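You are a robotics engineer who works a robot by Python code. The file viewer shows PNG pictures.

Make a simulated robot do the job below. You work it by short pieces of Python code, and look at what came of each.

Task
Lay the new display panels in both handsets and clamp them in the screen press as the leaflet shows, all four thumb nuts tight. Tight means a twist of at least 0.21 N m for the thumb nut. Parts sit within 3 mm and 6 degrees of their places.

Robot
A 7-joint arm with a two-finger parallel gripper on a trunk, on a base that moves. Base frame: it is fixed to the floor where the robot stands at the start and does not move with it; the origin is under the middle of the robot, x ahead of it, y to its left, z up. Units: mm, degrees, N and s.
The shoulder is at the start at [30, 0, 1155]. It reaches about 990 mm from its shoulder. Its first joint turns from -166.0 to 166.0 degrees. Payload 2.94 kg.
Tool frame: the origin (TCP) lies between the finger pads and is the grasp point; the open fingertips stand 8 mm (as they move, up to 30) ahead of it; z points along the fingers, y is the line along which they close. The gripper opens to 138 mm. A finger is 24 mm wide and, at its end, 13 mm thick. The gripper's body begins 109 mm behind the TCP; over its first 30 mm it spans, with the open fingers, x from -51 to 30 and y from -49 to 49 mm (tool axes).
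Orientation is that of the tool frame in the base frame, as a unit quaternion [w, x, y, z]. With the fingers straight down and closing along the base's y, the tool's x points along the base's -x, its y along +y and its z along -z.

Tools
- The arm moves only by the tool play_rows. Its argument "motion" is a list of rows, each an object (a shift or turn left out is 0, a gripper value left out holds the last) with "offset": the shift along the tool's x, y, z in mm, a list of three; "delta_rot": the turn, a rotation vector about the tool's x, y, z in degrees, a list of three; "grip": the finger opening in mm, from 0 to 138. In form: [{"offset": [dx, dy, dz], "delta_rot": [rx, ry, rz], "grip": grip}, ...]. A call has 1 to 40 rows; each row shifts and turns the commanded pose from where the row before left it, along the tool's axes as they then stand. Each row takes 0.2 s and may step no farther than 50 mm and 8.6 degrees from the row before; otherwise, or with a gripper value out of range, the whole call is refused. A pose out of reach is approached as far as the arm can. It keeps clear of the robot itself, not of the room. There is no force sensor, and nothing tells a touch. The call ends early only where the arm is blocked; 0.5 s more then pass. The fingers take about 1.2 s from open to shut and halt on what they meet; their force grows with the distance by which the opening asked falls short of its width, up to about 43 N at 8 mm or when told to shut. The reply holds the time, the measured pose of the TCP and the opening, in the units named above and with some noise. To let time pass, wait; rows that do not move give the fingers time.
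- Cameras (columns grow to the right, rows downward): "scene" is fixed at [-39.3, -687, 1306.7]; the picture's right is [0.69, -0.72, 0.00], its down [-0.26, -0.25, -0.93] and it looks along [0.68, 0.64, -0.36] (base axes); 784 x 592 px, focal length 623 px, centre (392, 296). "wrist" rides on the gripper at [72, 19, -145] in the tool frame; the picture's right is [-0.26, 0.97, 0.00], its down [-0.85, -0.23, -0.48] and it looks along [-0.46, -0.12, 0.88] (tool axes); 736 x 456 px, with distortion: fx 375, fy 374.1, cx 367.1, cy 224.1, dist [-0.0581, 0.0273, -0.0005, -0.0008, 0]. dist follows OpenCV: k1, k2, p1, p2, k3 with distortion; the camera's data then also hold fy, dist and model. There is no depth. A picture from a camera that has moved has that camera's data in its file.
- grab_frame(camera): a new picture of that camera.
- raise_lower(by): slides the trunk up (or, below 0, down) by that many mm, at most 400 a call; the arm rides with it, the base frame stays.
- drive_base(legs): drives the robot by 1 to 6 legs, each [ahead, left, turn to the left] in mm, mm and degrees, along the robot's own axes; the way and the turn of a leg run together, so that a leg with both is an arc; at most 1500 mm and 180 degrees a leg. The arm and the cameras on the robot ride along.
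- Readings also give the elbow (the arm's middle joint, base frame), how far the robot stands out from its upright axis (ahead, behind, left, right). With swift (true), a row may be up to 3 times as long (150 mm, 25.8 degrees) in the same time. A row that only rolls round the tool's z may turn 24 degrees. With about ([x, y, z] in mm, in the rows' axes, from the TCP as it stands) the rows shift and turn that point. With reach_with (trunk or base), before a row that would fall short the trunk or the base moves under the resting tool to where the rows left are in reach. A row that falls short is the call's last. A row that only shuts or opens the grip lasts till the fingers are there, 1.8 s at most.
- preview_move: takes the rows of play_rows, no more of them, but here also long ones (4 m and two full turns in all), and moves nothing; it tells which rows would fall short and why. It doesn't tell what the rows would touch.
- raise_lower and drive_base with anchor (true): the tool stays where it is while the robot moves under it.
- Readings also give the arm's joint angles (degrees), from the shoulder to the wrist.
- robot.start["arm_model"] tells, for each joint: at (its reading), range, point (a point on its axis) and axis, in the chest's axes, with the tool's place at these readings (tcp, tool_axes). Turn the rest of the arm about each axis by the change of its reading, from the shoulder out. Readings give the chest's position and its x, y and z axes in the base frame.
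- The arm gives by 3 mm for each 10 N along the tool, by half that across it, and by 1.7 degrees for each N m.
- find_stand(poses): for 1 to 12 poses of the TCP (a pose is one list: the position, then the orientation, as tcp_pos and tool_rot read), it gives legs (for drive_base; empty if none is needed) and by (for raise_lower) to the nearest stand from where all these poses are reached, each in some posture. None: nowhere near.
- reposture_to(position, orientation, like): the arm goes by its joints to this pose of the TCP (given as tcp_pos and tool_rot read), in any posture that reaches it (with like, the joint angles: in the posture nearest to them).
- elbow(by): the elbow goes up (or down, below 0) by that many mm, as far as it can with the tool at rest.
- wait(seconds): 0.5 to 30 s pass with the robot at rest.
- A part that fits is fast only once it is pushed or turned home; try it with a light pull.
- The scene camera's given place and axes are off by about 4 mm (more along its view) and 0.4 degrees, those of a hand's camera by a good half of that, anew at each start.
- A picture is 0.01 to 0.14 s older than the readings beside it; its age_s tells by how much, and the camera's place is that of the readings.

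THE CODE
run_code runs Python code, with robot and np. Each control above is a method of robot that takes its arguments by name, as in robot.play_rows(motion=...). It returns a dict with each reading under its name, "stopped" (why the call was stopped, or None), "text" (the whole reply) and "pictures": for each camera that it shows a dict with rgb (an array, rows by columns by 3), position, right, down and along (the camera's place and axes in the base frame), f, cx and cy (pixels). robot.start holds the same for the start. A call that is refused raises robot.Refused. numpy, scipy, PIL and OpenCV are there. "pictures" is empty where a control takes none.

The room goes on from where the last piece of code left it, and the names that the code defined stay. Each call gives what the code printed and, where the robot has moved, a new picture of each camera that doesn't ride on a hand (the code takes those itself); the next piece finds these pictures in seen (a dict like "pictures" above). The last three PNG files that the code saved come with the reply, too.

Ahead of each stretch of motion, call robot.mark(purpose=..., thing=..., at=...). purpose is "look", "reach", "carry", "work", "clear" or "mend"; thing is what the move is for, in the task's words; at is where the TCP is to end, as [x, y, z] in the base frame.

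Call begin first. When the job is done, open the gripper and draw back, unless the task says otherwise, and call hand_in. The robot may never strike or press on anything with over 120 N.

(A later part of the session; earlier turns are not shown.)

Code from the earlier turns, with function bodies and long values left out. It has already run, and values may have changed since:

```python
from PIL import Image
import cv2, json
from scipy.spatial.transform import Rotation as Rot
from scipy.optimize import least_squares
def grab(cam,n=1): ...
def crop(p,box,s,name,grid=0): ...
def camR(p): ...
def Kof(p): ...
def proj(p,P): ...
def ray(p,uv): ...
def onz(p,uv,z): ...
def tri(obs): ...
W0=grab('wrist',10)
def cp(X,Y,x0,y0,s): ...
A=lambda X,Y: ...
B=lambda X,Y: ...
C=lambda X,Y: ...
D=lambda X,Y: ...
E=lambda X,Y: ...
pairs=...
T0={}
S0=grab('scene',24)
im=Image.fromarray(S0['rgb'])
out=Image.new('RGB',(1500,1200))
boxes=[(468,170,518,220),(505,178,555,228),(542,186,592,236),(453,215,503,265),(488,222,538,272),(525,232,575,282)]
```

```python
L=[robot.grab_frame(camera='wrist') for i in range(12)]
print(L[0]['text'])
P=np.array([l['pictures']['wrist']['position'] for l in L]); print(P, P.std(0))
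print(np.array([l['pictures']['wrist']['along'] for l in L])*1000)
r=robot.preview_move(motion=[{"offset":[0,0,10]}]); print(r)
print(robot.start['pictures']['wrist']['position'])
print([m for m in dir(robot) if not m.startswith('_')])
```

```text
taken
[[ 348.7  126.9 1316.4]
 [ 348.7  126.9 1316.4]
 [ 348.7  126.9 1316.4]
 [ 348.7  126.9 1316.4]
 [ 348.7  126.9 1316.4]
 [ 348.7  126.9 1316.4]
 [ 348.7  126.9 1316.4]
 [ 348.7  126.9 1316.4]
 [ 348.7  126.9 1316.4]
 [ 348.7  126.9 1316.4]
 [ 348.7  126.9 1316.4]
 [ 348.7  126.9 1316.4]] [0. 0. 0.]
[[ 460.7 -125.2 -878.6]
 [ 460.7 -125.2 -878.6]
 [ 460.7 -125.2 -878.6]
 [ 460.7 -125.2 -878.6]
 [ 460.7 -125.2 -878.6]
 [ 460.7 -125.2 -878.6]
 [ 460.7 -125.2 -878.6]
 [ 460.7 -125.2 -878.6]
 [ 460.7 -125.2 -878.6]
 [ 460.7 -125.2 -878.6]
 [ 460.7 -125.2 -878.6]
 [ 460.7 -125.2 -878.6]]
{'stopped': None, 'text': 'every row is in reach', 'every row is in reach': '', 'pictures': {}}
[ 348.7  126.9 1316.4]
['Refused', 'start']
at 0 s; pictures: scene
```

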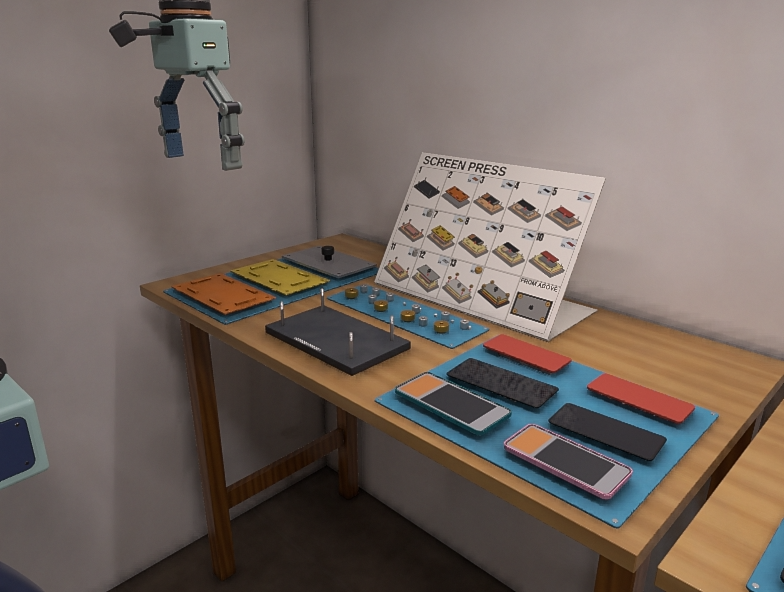

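```python
F=lambda X,Y:cp(X,Y,0,190,4)
pairs.update({'m3NL':(E(81,316),F(861,87)),'m3NR':(E(1020,802),F(30,287)),
'p_batt1':(E(697,547),F(288,287)),'p_batt2':(E(935,663),F(117,325)),'p_batt3':(E(1021,579),F(205,433)),'p_batt4':(E(786,473),F(369,398)),
't_batt2':(E(437,415),F(519,240)),'t_batt1':(E(240,317),F(733,193))})
def adj(p,d):
    q=dict(p); R=camR(p); Rn=(Rot.from_rotvec(np.radians(d[3:6])).as_matrix()@R.T).T
    q['position']=p['position']+d[:3]; q['right'],q['down'],q['along']=Rn; return q
keys=list(pairs)
X0=np.array([tri([(S0,pairs[k][0]),(W0,pairs[k][1])])[0] for k in keys])
ua=np.array([pairs[k][0] for k in keys]); ub=np.array([pairs[k][1] for k in keys])
groups=[['studNL_tip','studFL_tip','studNR_tip','studFR_tip'],['matNL','matNR','matFR','m2NR','m2NL','m3NL','m3NR'],['nut1','nut2','nut3','nut4'],['sp%d'%i for i in range(1,9)],['oNL','oNR','oFR','oFL'],['baseNL','baseNR','baseFR','baseFL']]
def res(v):
    s=adj(S0,v[:6]); w=adj(W0,v[6:12]); X=v[12:].reshape(-1,3)
    r=[((proj(s,X)-ua)/0.4).ravel(),((proj(w,X)-ub)/0.4).ravel(),v[:3]/3,v[3:6]/0.3,v[6:9]/1.8,v[9:12]/0.2]
    for g in groups:
        z=np.array([X[keys.index(k),2] for k in g]); r.append((z-z.mean())/0.3)
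    return np.concatenate(r)
o=least_squares(res,np.r_[np.zeros(12),X0.ravel()],loss='soft_l1')
print(o.x[:12],np.sqrt(np.mean(o.fun**2)))
M0=dict(zip(keys,o.x[12:].reshape(-1,3)))
for k in keys: print(k,M0[k])
Sc=adj(S0,o.x[:6])
for n,pts,z in [('teal',[(135,275),(480,452),(612,368),(265,202)],864),('pink',[(568,495),(992,712),(1098,600),(680,410)],864),('d1',[(342,214),(710,352),(800,276),(437,148)],860),('d2',[(748,402),(1166,566),(1232,476),(828,328)],860),('r1',[(488,100),(772,210),(852,158),(566,54)],860),('r2',[(903,266),(1280,414),(1345,346),(975,208)],860)]:
    Q=onz(Sc,[E(*a) for a in pts],z); print(n,Q.mean(0),np.linalg.norm(Q-np.roll(Q,1,0),axis=1))
print('leaflet',onz(Sc,[(375,281),(548,339),(597,309)],849))
print('table',onz(Sc,[(140,286),(636,557),(342,234)],849))
```

```text
[ 0.96 -0.44  1.02 -0.23  0.05 -0.44 -0.33  0.16 -0.35  0.04  0.07  0.04] 0.34126742544268207
studNL_tip [567.59 144.76 900.76]
studFL_tip [658.99 142.63 900.77]
studNR_tip [563.26 -35.85 900.64]
studFR_tip [655.01 -37.47 900.67]
studNL_b [566.97 146.12 856.24]
studFL_b [660.42 145.12 855.34]
studNR_b [563.19 -35.32 856.43]
studFR_b [655.89 -37.71 856.33]
baseNL [546.58 168.94 854.14]
baseNR [542.26 -58.78 854.04]
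baseFR [675.47 -62.   854.09]
baseFL [680.18 167.   854.12]
matNL [736.96 210.   844.18]
matNR [ 729.26 -107.16  844.25]
matFR [ 825.49 -109.28  844.26]
nut1 [762.9  175.5  860.96]
nut2 [756.02  86.2  860.97]
nut3 [754.53  15.73 860.92]
nut4 [758.9  -60.05 860.86]
sp1 [802.88 181.09 858.85]
sp2 [807.37 150.13 858.89]
sp3 [772.96 126.23 858.93]
sp4 [806.16 109.92 858.91]
sp5 [794.4   30.82 858.94]
sp6 [759.65 -16.97 858.88]
sp7 [805.46 -32.43 858.86]
sp8 [799.59 -80.56 858.87]
oNL [543.21 462.2  855.3 ]
oNR [539.41 280.77 855.33]
oFR [631.39 279.   855.3 ]
oFL [635.83 460.18 855.34]
oNRc [528.5  269.86 853.17]
oFRc [644.63 267.82 853.58]
oNLc [532.56 476.24 853.52]
yNR [679.33 277.98 855.69]
yFR [771.38 275.81 855.74]
lNR [818.84 275.09 858.67]
lFR [909.09 272.28 860.48]
m2NR [522.12 258.63 844.19]
m2NL [526.59 486.28 844.21]
knob [862.82 360.64 889.93]
m3NL [ 518.76 -142.44  844.22]
m3NR [ 511.72 -498.25  844.24]
p_batt1 [ 533.51 -385.12  857.57]
p_batt2 [ 532.06 -461.87  857.55]
p_batt3 [ 585.34 -462.65  857.74]
p_batt4 [ 586.19 -385.46  858.22]
t_batt2 [ 537.47 -286.13  857.97]
t_batt1 [ 540.43 -198.91  857.6 ]
teal [ 561.05 -237.28  864.  ] [ 73.23 153.94  70.25 158.84]
pink [ 551.39 -416.35  864.  ] [ 64.21 138.81  66.48 139.4 ]
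d1 [ 658.47 -253.81  860.  ] [ 68.69 151.76  67.13 154.93]
d2 [ 644.05 -422.9   860.  ] [ 60.19 134.96  59.88 135.34]
r1 [ 765.59 -229.4   860.  ] [ 60.   133.18  59.7  136.44]
r2 [ 755.03 -419.26  860.  ] [ 59.29 134.72  57.97 136.4 ]
leaflet [[ 855.86  199.36  849.  ]
 [ 853.23 -220.6   849.  ]
 [1037.47 -219.98  849.  ]]
table [[ 494.51  535.5   849.  ]
 [ 470.78 -538.27  849.  ]
 [1058.7   524.67  849.  ]]
at 0 s; pictures: none, as the robot has not moved
```

```python
Wc=adj(W0,o.x[6:12])
def ortho(p,xr,yr,z,s,name=None,grid=10,gain=1.0,ret=False):
    # top view: up = +x, left = +y
    xs=np.arange(xr[1],xr[0],-1/s); ys=np.arange(yr[1],yr[0],-1/s)
    Y,X=np.meshgrid(ys,xs); P=np.c_[X.ravel(),Y.ravel(),np.full(X.size,z)]
    uv=proj(p,P).reshape(X.shape+(2,)).astype(np.float32)
    c=(P-p['position'])@camR(p).T; bad=((c[:,2]<=0)|(np.hypot(c[:,0],c[:,1])>1.6*c[:,2])).reshape(X.shape); uv[bad]=-10
    a=cv2.remap(p['rgb'],uv[...,0],uv[...,1],cv2.INTER_CUBIC)
    a=np.clip(a*float(gain),0,255).astype(np.uint8)
    if grid:
        for x in range(int(np.ceil(xr[0]/grid))*grid,int(xr[1]),grid):
            r=int(round((xr[1]-x)*s)); cv2.line(a,(0,r),(8,r),(255,255,0),1); cv2.putText(a,str(x),(10,r+4),0,0.38,(255,255,0),1)
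        for y in range(int(np.ceil(yr[0]/grid))*grid,int(yr[1]),grid):
            c=int(round((yr[1]-y)*s)); cv2.line(a,(c,0),(c,8),(255,255,0),1); cv2.putText(a,str(y),(c-12,20),0,0.38,(255,255,0),1)
    if name: Image.fromarray(a).save(name)
    if ret or not name: return a
a=ortho(Sc,(510,940),(250,500),856,2.6,grid=20); b=ortho(Wc,(510,940),(250,500),856,2.6,grid=20)
Image.fromarray(np.hstack([a,b])).save('a.png')
ortho(Sc,(500,830),(-520,-130),857,3.5,'b.png',grid=20)
ortho(Wc,(500,830),(-520,-130),857,3.5,'c.png',grid=20)
```

```text
at 0 s; pictures: a.png, b.png, c.png
```

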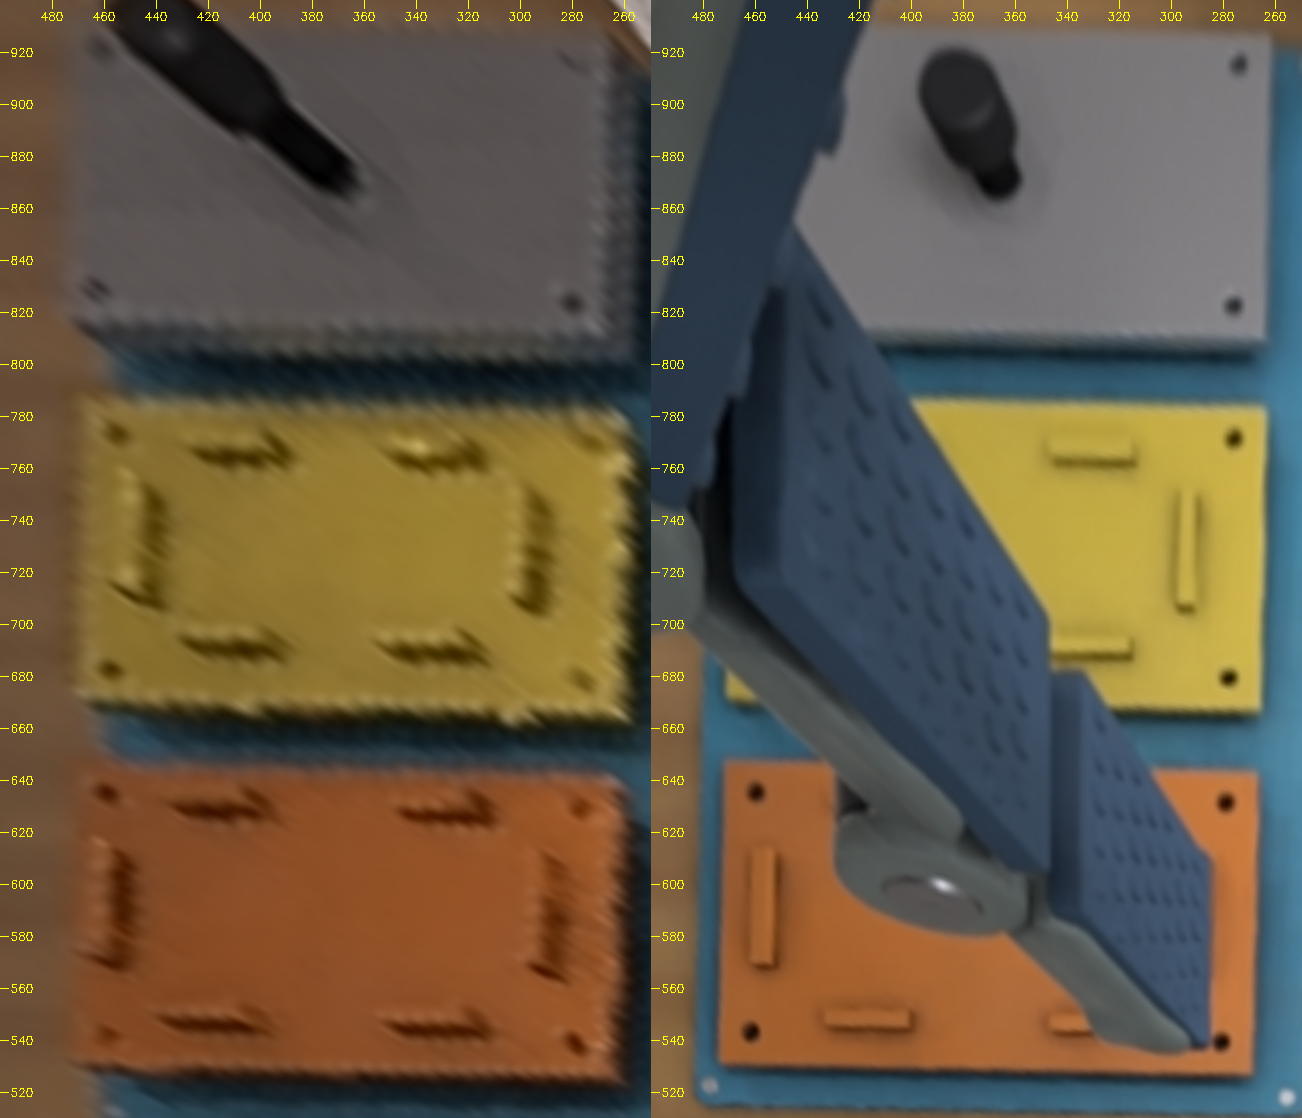

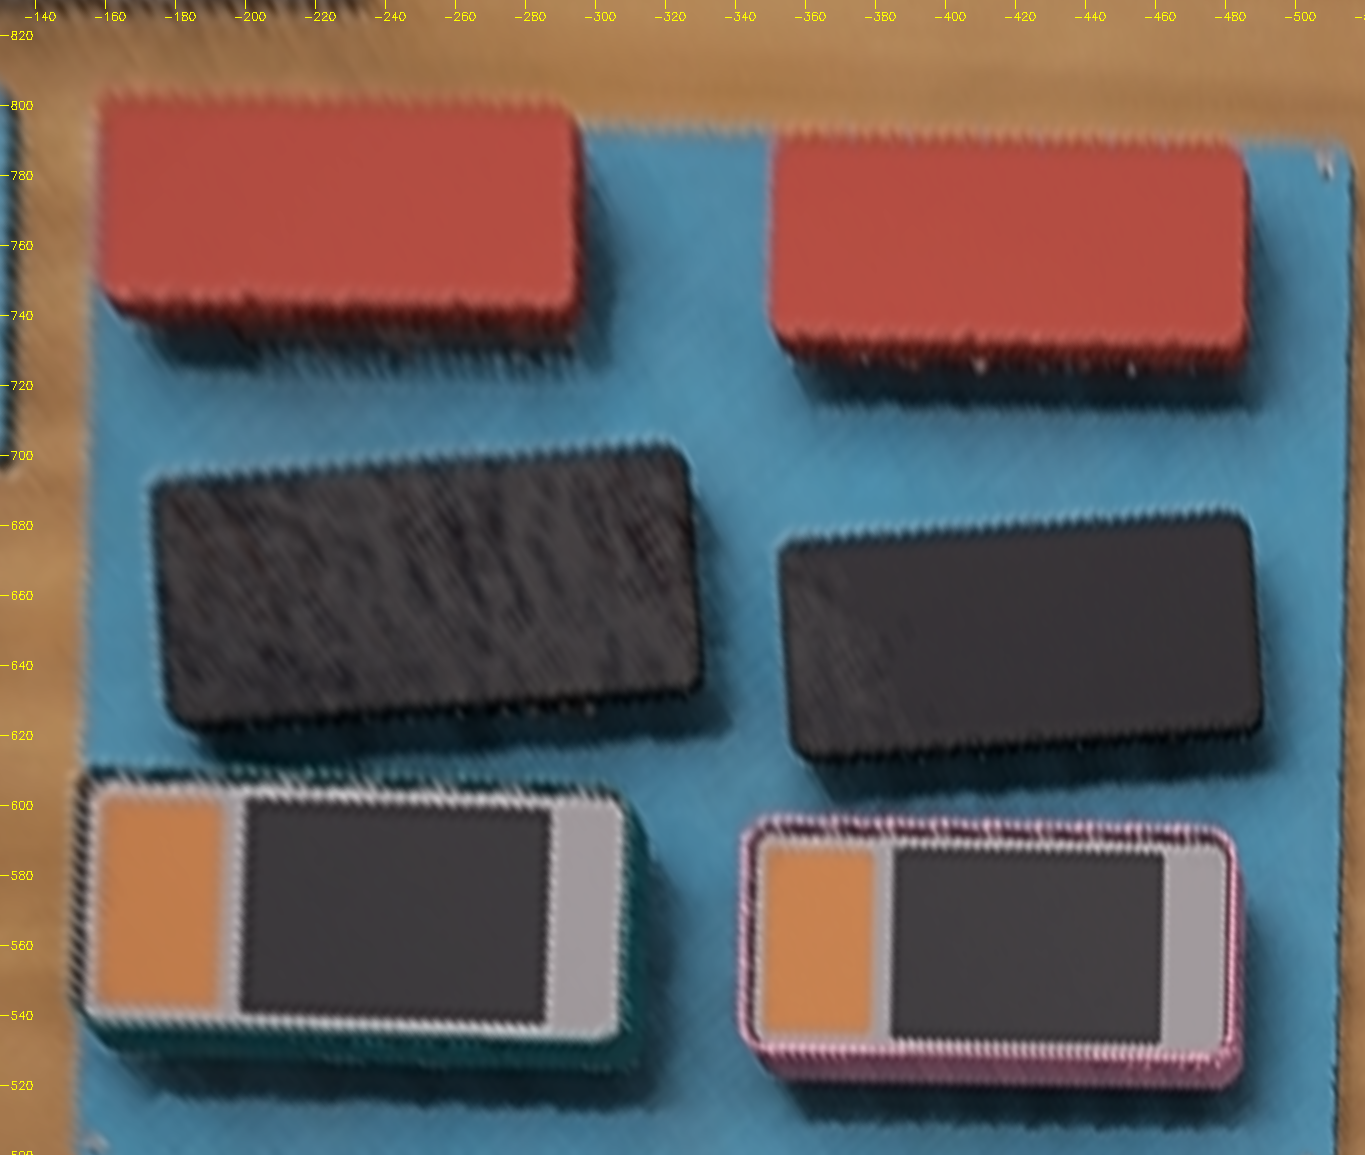

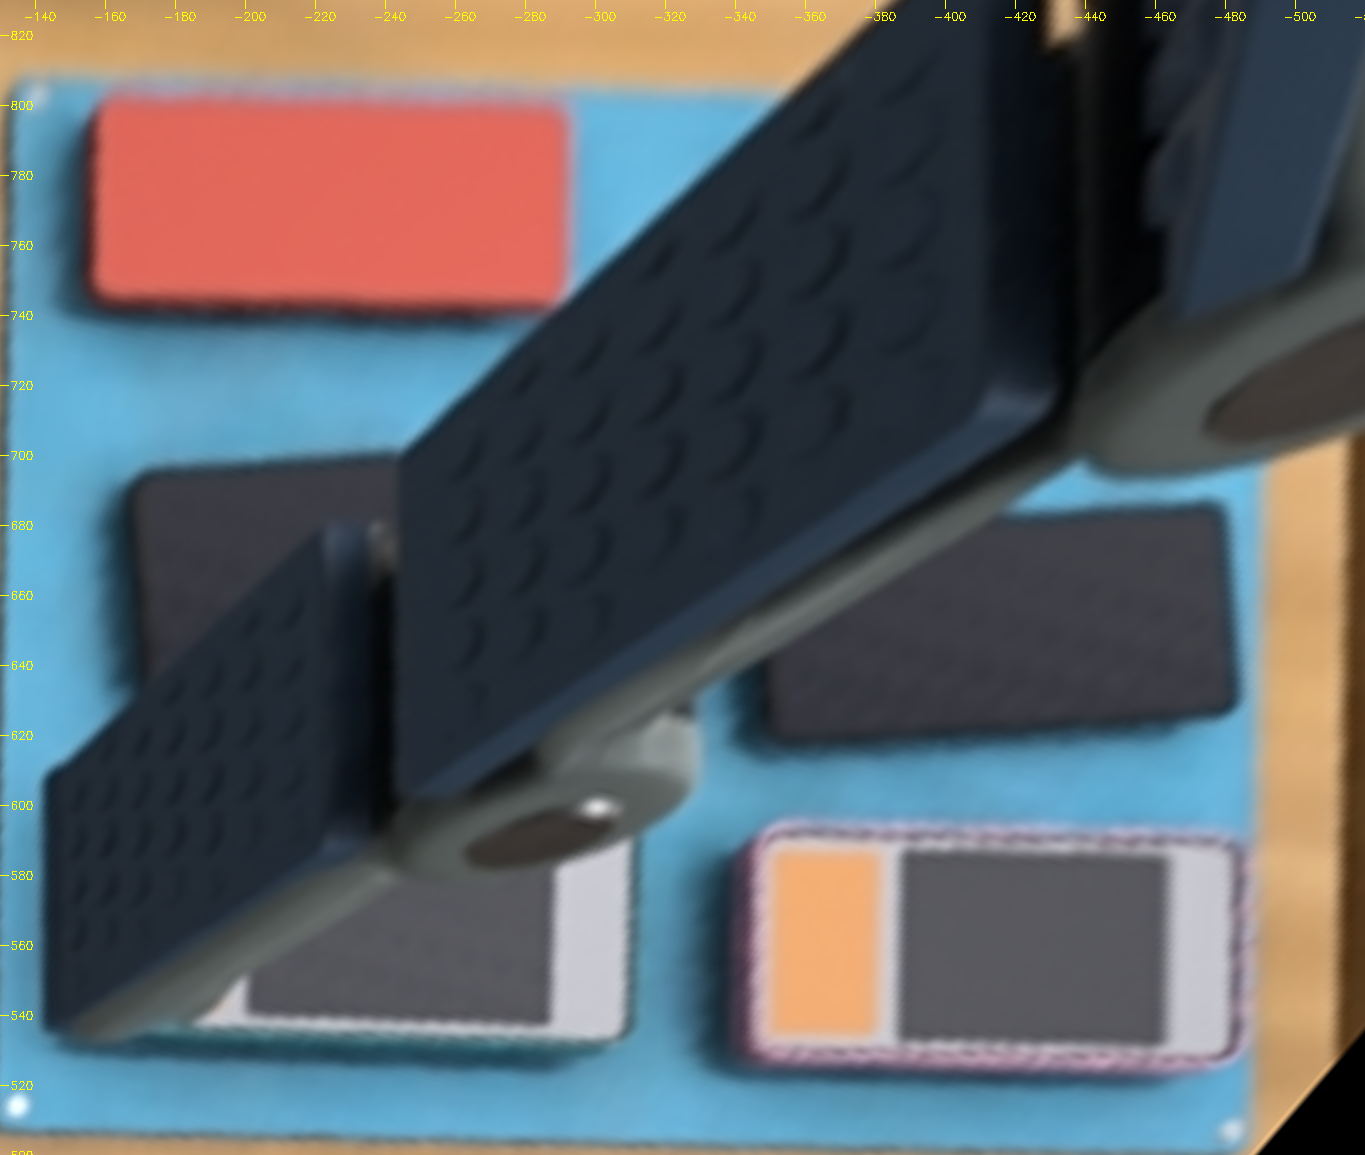

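```python
def Ryaw(psi):
    c,s=np.cos(np.radians(psi)),np.sin(np.radians(psi))
    return np.array([[c,s,0],[s,-c,0],[0,0,-1.]])
def quat(R):
    q=Rot.from_matrix(R).as_quat(); return [float(q[3]),float(q[0]),float(q[1]),float(q[2])]
def Rq(q): return Rot.from_quat([q[1],q[2],q[3],q[0]]).as_matrix()
poses=[[587,370,870],[726,367,870],[864,365,900],[864,365,960],[611,54,880],[565,-36,960],[561,-414,875],[762,-418,880],[762,-418,940],[805,181,875],[800,-80,875]]
r=robot.find_stand(poses=[p+quat(Ryaw(89)) for p in poses]); print(r['text'])
print('table',onz(Sc,[(140,286),(636,557),(342,234)],842))
print('legs',onz(Sc,[(222,578),(349,497)],0))
print('leaflet',onz(Sc,[(375,281),(548,339),(597,309)],842))
for uv in [(422,152),(605,178)]:
    d=ray(Sc,[uv])[0]
    for yy in (205,-218):
        t=(yy-Sc['position'][1])/d[1]; print(uv,Sc['position']+t*d)
```

```text
legs: [[300.0, 75.0, 0.0]]
by: 0.0
table [[ 502.64  554.16  842.  ]
 [ 478.55 -535.99  842.  ]
 [1075.45  543.17  842.  ]]
legs [[ 582.29  511.69    0.  ]
 [1037.27  502.55   -0.  ]]
leaflet [[ 869.51  212.9   842.  ]
 [ 866.83 -213.47  842.  ]
 [1053.88 -212.84  842.  ]]
(422, 152) [1009.81  205.   1105.26]
(422, 152) [ 513.   -218.   1201.22]
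(605, 178) [1942.56  205.    921.98]
(605, 178) [1003.65 -218.   1104.81]
at 0 s; pictures: scene
```

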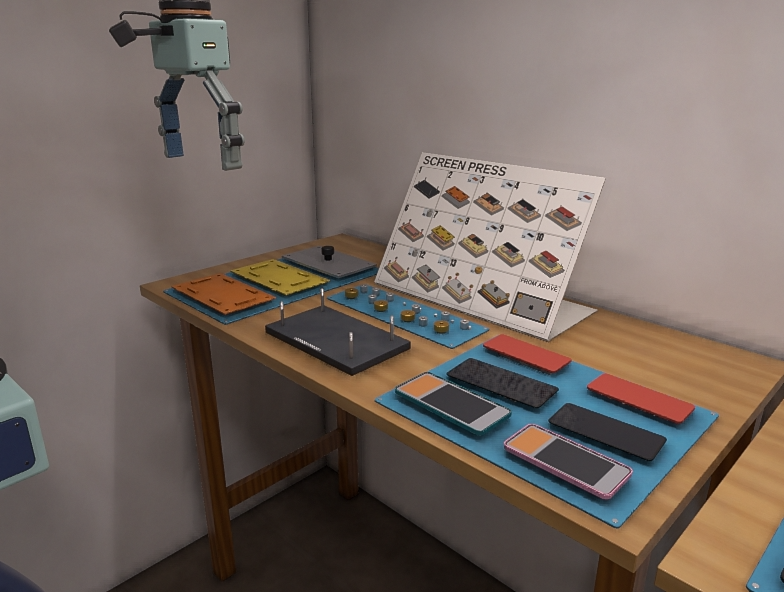

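```python
poses=[[587,370,865],[864,365,880],[864,365,930],[611,54,870],[565,-36,880],[567,145,880],[561,-414,870],[762,-418,875],[762,-418,940],[805,181,870],[800,-80,870]]
for dx,dy in [(220,40),(240,30),(250,20),(250,50),(270,30),(270,60),(285,50)]:
    out=[]
    for p in poses:
        r=robot.find_stand(poses=[[p[0]-dx,p[1]-dy,p[2]]+quat(Ryaw(89))])
        if r.get('legs') or r.get('by'): out.append((p,r.get('legs'),r.get('by')))
    print(dx,dy,out)
```

```text
220 40 [([864, 365, 880], [[150.0, 0.0, 0.0]], 0.0), ([864, 365, 930], [[150.0, 0.0, 0.0]], 0.0), ([762, -418, 875], [[150.0, -75.0, 0.0]], 0.0), ([762, -418, 940], [[75.0, -150.0, 0.0]], 0.0)]
240 30 [([864, 365, 880], [[150.0, 0.0, 0.0]], 0.0), ([864, 365, 930], [[150.0, 0.0, 0.0]], 0.0), ([762, -418, 875], [[75.0, -75.0, 0.0]], 0.0), ([762, -418, 940], [[75.0, -75.0, 0.0]], 0.0)]
250 20 [([864, 365, 880], [[150.0, 0.0, 0.0]], 0.0), ([864, 365, 930], [[150.0, 0.0, 0.0]], 0.0), ([762, -418, 875], [[75.0, -75.0, 0.0]], 0.0), ([762, -418, 940], [[75.0, -75.0, 0.0]], 0.0)]
250 50 [([864, 365, 880], [[75.0, 75.0, 0.0]], 0.0), ([864, 365, 930], [[75.0, 75.0, 0.0]], 0.0), ([762, -418, 875], [[75.0, -75.0, 0.0]], 0.0), ([762, -418, 940], [[75.0, -75.0, 0.0]], 0.0)]
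270 30 [([864, 365, 880], [[75.0, 75.0, 0.0]], 0.0), ([864, 365, 930], [[75.0, 75.0, 0.0]], 0.0), ([762, -418, 875], [[75.0, -75.0, 0.0]], 0.0), ([762, -418, 940], [[75.0, -75.0, 0.0]], 0.0)]
270 60 [([864, 365, 880], [[75.0, 75.0, 0.0]], 0.0), ([864, 365, 930], [[75.0, 75.0, 0.0]], 0.0), ([762, -418, 875], [[75.0, -75.0, 0.0]], 0.0), ([762, -418, 940], [[75.0, -75.0, 0.0]], 0.0)]
285 50 [([864, 365, 880], [[75.0, 0.0, 0.0]], 0.0), ([864, 365, 930], [[75.0, 0.0, 0.0]], 0.0), ([565, -36, 880], [], -100.0), ([762, -418, 875], [[75.0, -75.0, 0.0]], 0.0), ([762, -418, 940], [[75.0, -75.0, 0.0]], 0.0)]
at 0 s; pictures: scene
```

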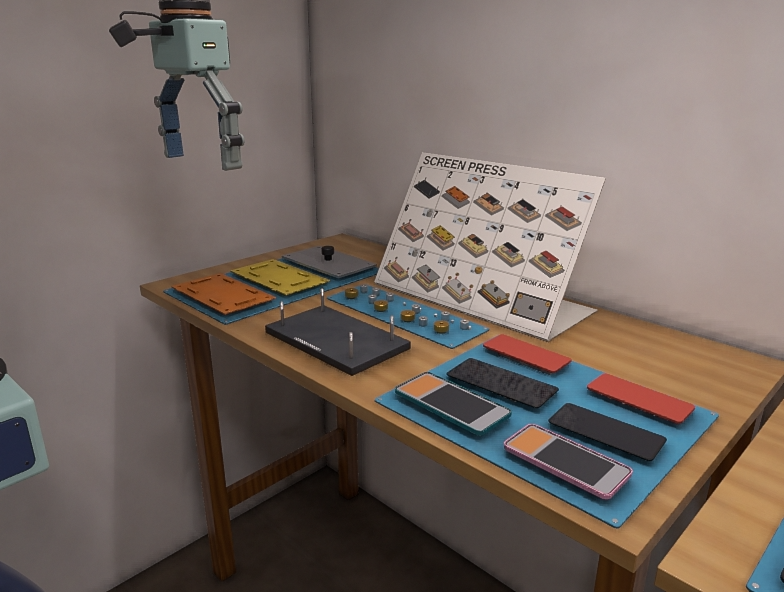

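```python
def rows_between(p0,R0,p1,R1):
    return {"offset":[float(v) for v in R0.T@(np.array(p1,float)-p0)],"delta_rot":[float(v) for v in np.degrees(Rot.from_matrix(R0.T@R1).as_rotvec())]}
p0=np.array(robot.start['tcp_pos']); R0=Rq(robot.start['tool_rot'])
for dx,dy in [(240,30),(260,30),(280,40)]:
    for p in [[864,365,880],[864,365,930],[762,-418,875],[762,-418,930],[565,-36,870],[567,145,870],[587,370,865],[561,-414,870]]:
        r=robot.preview_move(motion=[rows_between(p0,R0,[p[0]-dx,p[1]-dy,p[2]],Ryaw(89))])
        print(dx,dy,p,r['text'][:300].replace('\n',' | '))
```

```text
240 30 [864, 365, 880] every row is in reach
240 30 [864, 365, 930] every row is in reach
240 30 [762, -418, 875] every row is in reach
240 30 [762, -418, 930] every row is in reach
240 30 [565, -36, 870] every row is in reach
240 30 [567, 145, 870] every row is in reach
240 30 [587, 370, 865] every row is in reach
240 30 [561, -414, 870] every row is in reach
260 30 [864, 365, 880] every row is in reach
260 30 [864, 365, 930] every row is in reach
260 30 [762, -418, 875] every row is in reach
260 30 [762, -418, 930] every row is in reach
260 30 [565, -36, 870] every row is in reach
260 30 [567, 145, 870] every row is in reach
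260 30 [587, 370, 865] every row is in reach
260 30 [561, -414, 870] every row is in reach
280 40 [864, 365, 880] every row is in reach
280 40 [864, 365, 930] every row is in reach
280 40 [762, -418, 875] every row is in reach
280 40 [762, -418, 930] every row is in reach
280 40 [565, -36, 870] every row is in reach
280 40 [567, 145, 870] every row is in reach
280 40 [587, 370, 865] every row is in reach
280 40 [561, -414, 870] every row is in reach
at 0 s; pictures: scene
```

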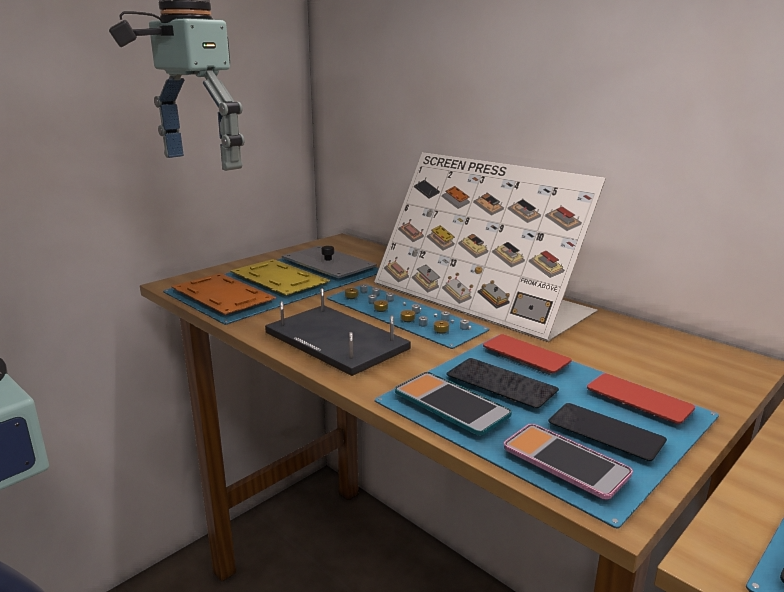

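```python
import pickle
LOG=[]; VIEWS={}
def note_read(r):
    global RD
    RD={k:v for k,v in r.items() if k not in('pictures',)}
    LOG.append(RD); return r
def snap(name,n=6,scene=False):
    p=grab('wrist',n); p['tcp']=np.array(RD['tcp_pos'],float); p['R']=Rq(RD['tool_rot']); p['grip']=RD['grip_width']; p['name']=name
    VIEWS[name]=p
    if scene:
        s=grab('scene',n); VIEWS[name+'_s']=s
    return p
W0['tcp']=np.array(robot.start['tcp_pos']); W0['R']=Rq(robot.start['tool_rot']); W0['grip']=138.1; W0['name']='w0'; VIEWS['w0']=W0
robot.mark(purpose='reach',thing='orange tray',at=[669,138,1172])
r=note_read(robot.drive_base(legs=[[250,30,0]])); print(r['text'])
W1=snap('w1',10,True)
def he(p): return p['R'].T@(p['position']-p['tcp']), np.degrees(Rot.from_matrix(p['R'].T@camR(p).T).as_rotvec())
print(he(W0),he(W1))
crop(W1,(0,0,736,456),2,'a.png',50)
```

```text
t: 2.1
tcp_pos: [668.9, 135.9, 1170.9]
tool_rot: [0.0, 0.001, 1.0, -0.001]
grip_width: 138.1
joint angles: [10.9, 4.4, 27.9, 102.9, -2.1, 73.2, 17.5]
elbow: [340.7, 33.8, 1510.6]
trunk travel left (down, up): [-375.0, 79.0]
robot x, y, heading: [251.6, 31.9, -0.1]
stands out: [470.0, 283.0, 283.0, 283.0]
chest position: [249.4, 29.0, 1154.4]
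chest axes: [[1.0, -0.0014, -0.0002], [0.0014, 1.0, 0.0], [0.0002, 0.0, 1.0]]
(array([  70.1 ,   18.71, -144.84]), array([-20.05, -26.01, 102.79])) (array([  71.84,   19.66, -146.34]), array([-20.06, -25.9 , 102.77]))
at 2 s; pictures: scene, a.png
```

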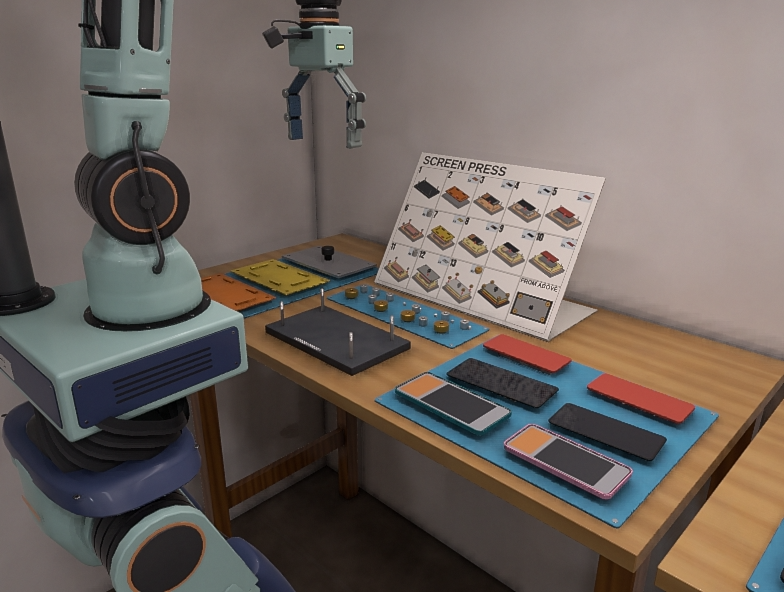

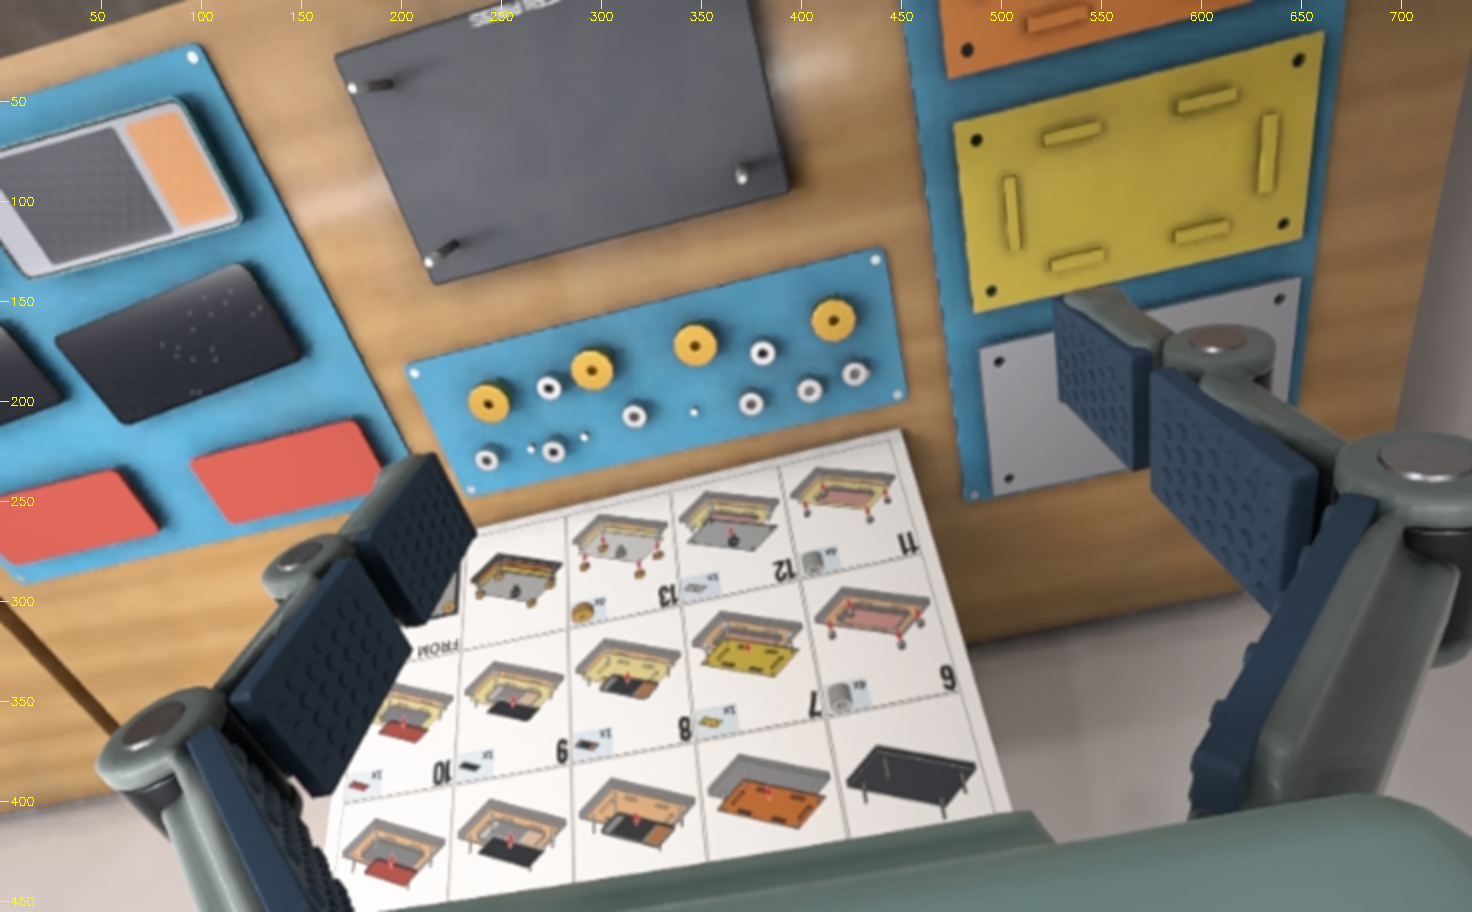

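```python
W1b=grab('wrist',20); W1['rgb']=W1b['rgb']
def planeview(p,O,U,V,w,h,s):
    us=np.arange(0,w,1/s); vs=np.arange(0,h,1/s); Uu,Vv=np.meshgrid(us,vs)
    P=O+Uu.reshape(-1,1)*U+Vv.reshape(-1,1)*V
    uv=proj(p,P).reshape(Uu.shape+(2,)).astype(np.float32)
    return cv2.remap(p['rgb'],uv[...,0],uv[...,1],cv2.INTER_CUBIC)
O=np.array([1009.8,212,1105.]); U=np.array([-0.01,-1,0]); V=np.array([869.5-1009.8,0,842-1105.]); V/=np.linalg.norm(V)
Image.fromarray(planeview(W1,O,U,V,430,305,3.6)).save('a.png')
crop(W1,(150,0,470,260),4.5,'b.png',20)
crop(W1,(0,0,230,300),4,'c.png',20)
```

```text
at 2 s; pictures: a.png, b.png, c.png
```

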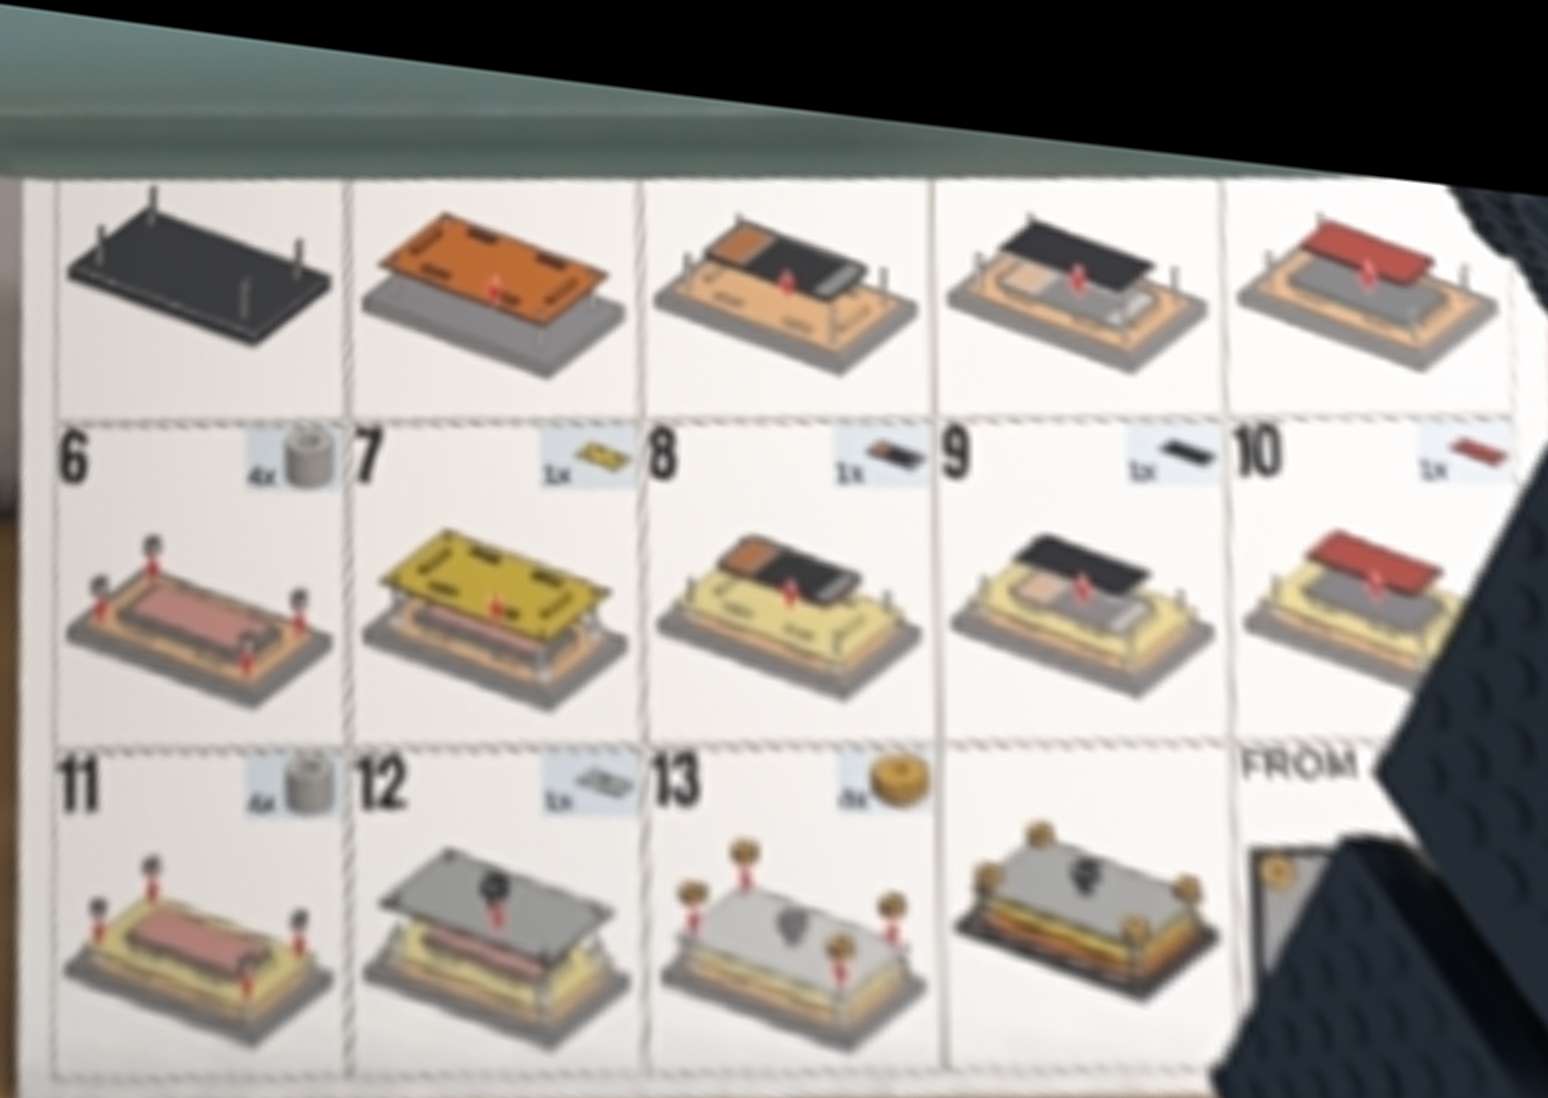

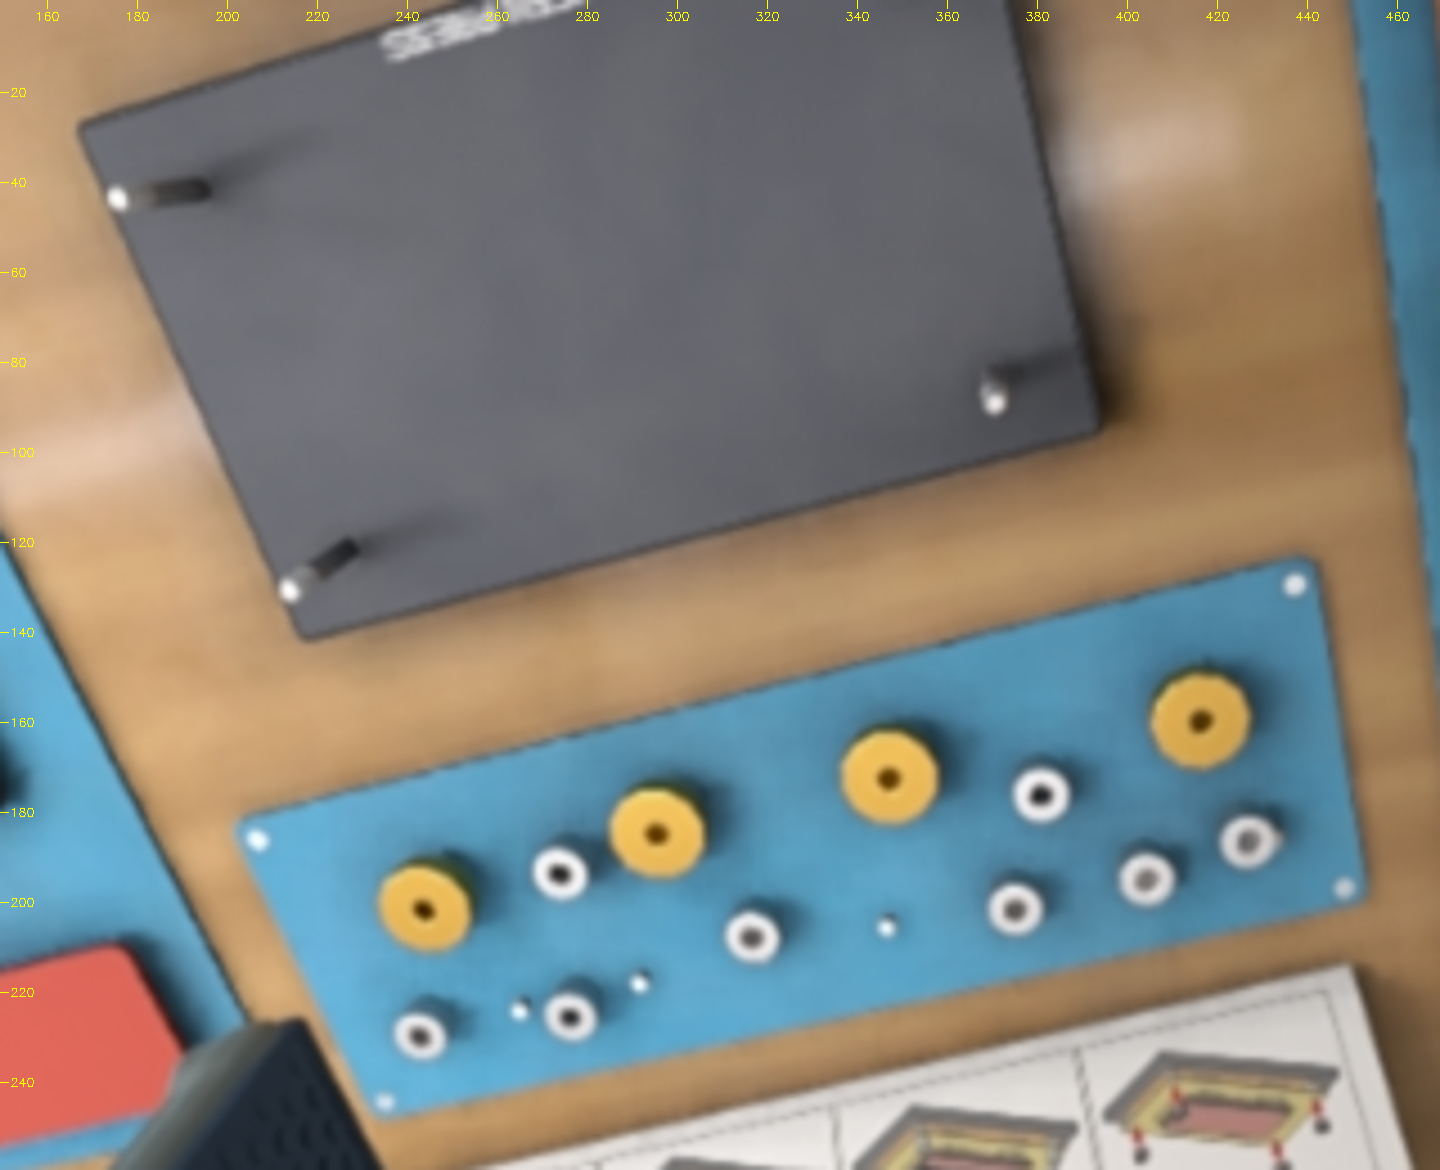

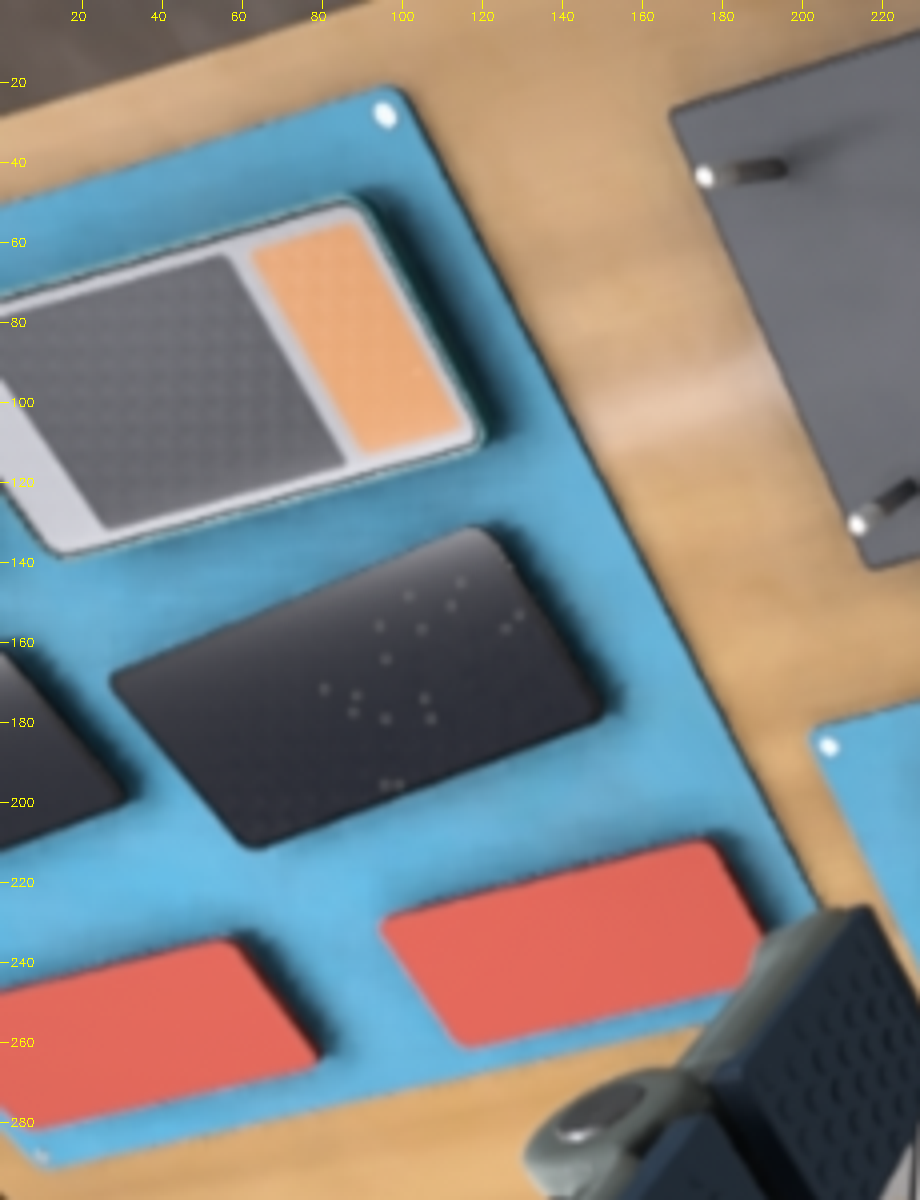

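```python
class St: pass
st=St(); st.p=np.array([669.2,136.8,1171.2]); st.R=Ryaw(180-0.05); st.g=138.; st.yaw=180-0.05
def tiltR(yaw,tilt=(0,0)): return Rot.from_rotvec(np.radians([tilt[0],tilt[1],0])).as_matrix()@Ryaw(yaw)
st.tilt=np.zeros(2)
def plan(wps,v=46,acc=16,blend=35,vend=None,dend=0):
    # wps: dicts p,yaw,g,tilt ; returns sampled states [x,y,z,yaw,g,tx,ty]
    S=[np.r_[st.p,st.yaw,st.g,st.tilt]]; bl=[0]
    for w in wps:
        l=S[-1]; S.append(np.r_[w.get('p',l[:3]),w.get('yaw',l[3]),w.get('g',l[4]),w.get('tilt',l[5:7])].astype(float)); bl.append(w.get('b',blend))
    def dist(a,b): return max(np.linalg.norm(a[:3]-b[:3]),np.linalg.norm([a[3]-b[3],a[5]-b[5],a[6]-b[6]])*46/8.2,1e-6)
    pts=[S[0]]
    for i in range(1,len(S)-1):
        a,b,c=S[i-1],S[i],S[i+1]
        f1=min(bl[i]/dist(a,b),0.5 if i>1 else 0.8); f2=min(bl[i]/dist(b,c),0.5 if i<len(S)-2 else 0.8)
        q0=b+(a-b)*f1; q2=b+(c-b)*f2
        for t in np.linspace(0,1,15): pts.append((1-t)**2*q0+2*t*(1-t)*b+t*t*q2)
    pts.append(S[-1]); pts=np.array(pts)
    cs=np.r_[0,np.cumsum([dist(pts[i],pts[i+1]) for i in range(len(pts)-1)])]; Ltot=cs[-1]
    ss=np.linspace(0,Ltot,2001); sm=(ss[1:]+ss[:-1])/2
    vv=np.minimum(v,np.minimum(np.sqrt(2*acc*sm),np.sqrt(2*acc*(Ltot-sm))))
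    if vend: vv=np.minimum(vv,np.sqrt(vend**2+2*acc*np.maximum(0,Ltot-dend-sm)))
    tt=np.r_[0,np.cumsum(np.diff(ss)/vv)]; n=max(1,int(np.ceil(tt[-1]-0.15)))
    sn=np.interp(np.arange(1,n+1)*tt[-1]/n,tt,ss)
    return np.array([[np.interp(s,cs,pts[:,j]) for j in range(7)] for s in sn])
def torows(Q):
    p,R,g=st.p,st.R,st.g; rows=[]
    for q in Q:
        R1=tiltR(q[3],q[5:7]); row=rows_between(p,R,q[:3],R1)
        if abs(q[4]-g)>1e-6: row['grip']=float(np.clip(q[4],0,138))
        rows.append(row); p,R,g=q[:3],R1,q[4]
    return rows
def yawof(R): return np.degrees(np.arctan2(R[1,0],R[0,0]))
def show(r):
    R=Rq(r['tool_rot']); dy=(yawof(R)-st.yaw+180)%360-180
    print('t',r['t'],'stopped',r['stopped'],'cmd',st.p,round(st.yaw,2),'g',round(st.g,1),'| err',np.array(r['tcp_pos'])-st.p,'dyaw %.2f'%dy,'tilt',np.degrees(R[:2,2]),'grip',r['grip_width'],'j',r['joint angles'],'trunk',r['trunk travel left (down, up)'])
def play(Q,check=False):
    Q=np.array(Q,float)
    for i in range(0,len(Q),40):
        q=Q[i:i+40]; rows=torows(q)
        if check:
            pv=robot.preview_move(motion=rows)
            if 'every row is in reach' not in pv['text']: raise RuntimeError(pv['text'])
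        r=note_read(robot.play_rows(motion=rows))
        l=q[-1]; st.p=l[:3].copy(); st.yaw=l[3]; st.g=l[4]; st.tilt=l[5:7].copy(); st.R=tiltR(l[3],l[5:7])
        show(r)
        if r['stopped']: print(r['text']); raise RuntimeError('stopped')
    return r
def go(wps,check=False,**k): return play(plan(wps,**k),check)
def grip(g):
    r=note_read(robot.play_rows(motion=[{'grip':float(g)}])); st.g=float(g); show(r); return r
_snap=snap
def snap(name,n=6,scene=False):
    p=_snap(name,n,scene); p['cp']=st.p.copy(); p['cR']=st.R.copy(); return p
W1['cp']=st.p.copy(); W1['cR']=st.R.copy(); W0['cp']=np.array([419.2,107.9,1171.9]); W0['cR']=Ryaw(180)
Q=plan([dict(p=[587,385,975],yaw=88.8,g=126)]); print(len(Q))
robot.mark(purpose='reach',thing='orange tray',at=[587,385,975])
play(Q,True)
W2=snap('w2',10,True); print(he(W2))
crop(W2,(0,0,736,456),2,'a.png',50)
```

```text
14
t 5.4 stopped None cmd [587. 385. 975.] 88.8 g 126.0 | err [ 1.1 -2.5  0.4] dyaw 0.07 tilt [-0.   -0.16] grip 125.6 j [-32.4, 27.7, 20.9, 106.9, -13.1, 47.8, 151.1] trunk [-375.0, 79.0]
(array([  73.02,   20.75, -145.11]), array([-19.97, -25.94, 102.79]))
at 5 s; pictures: scene, a.png
```

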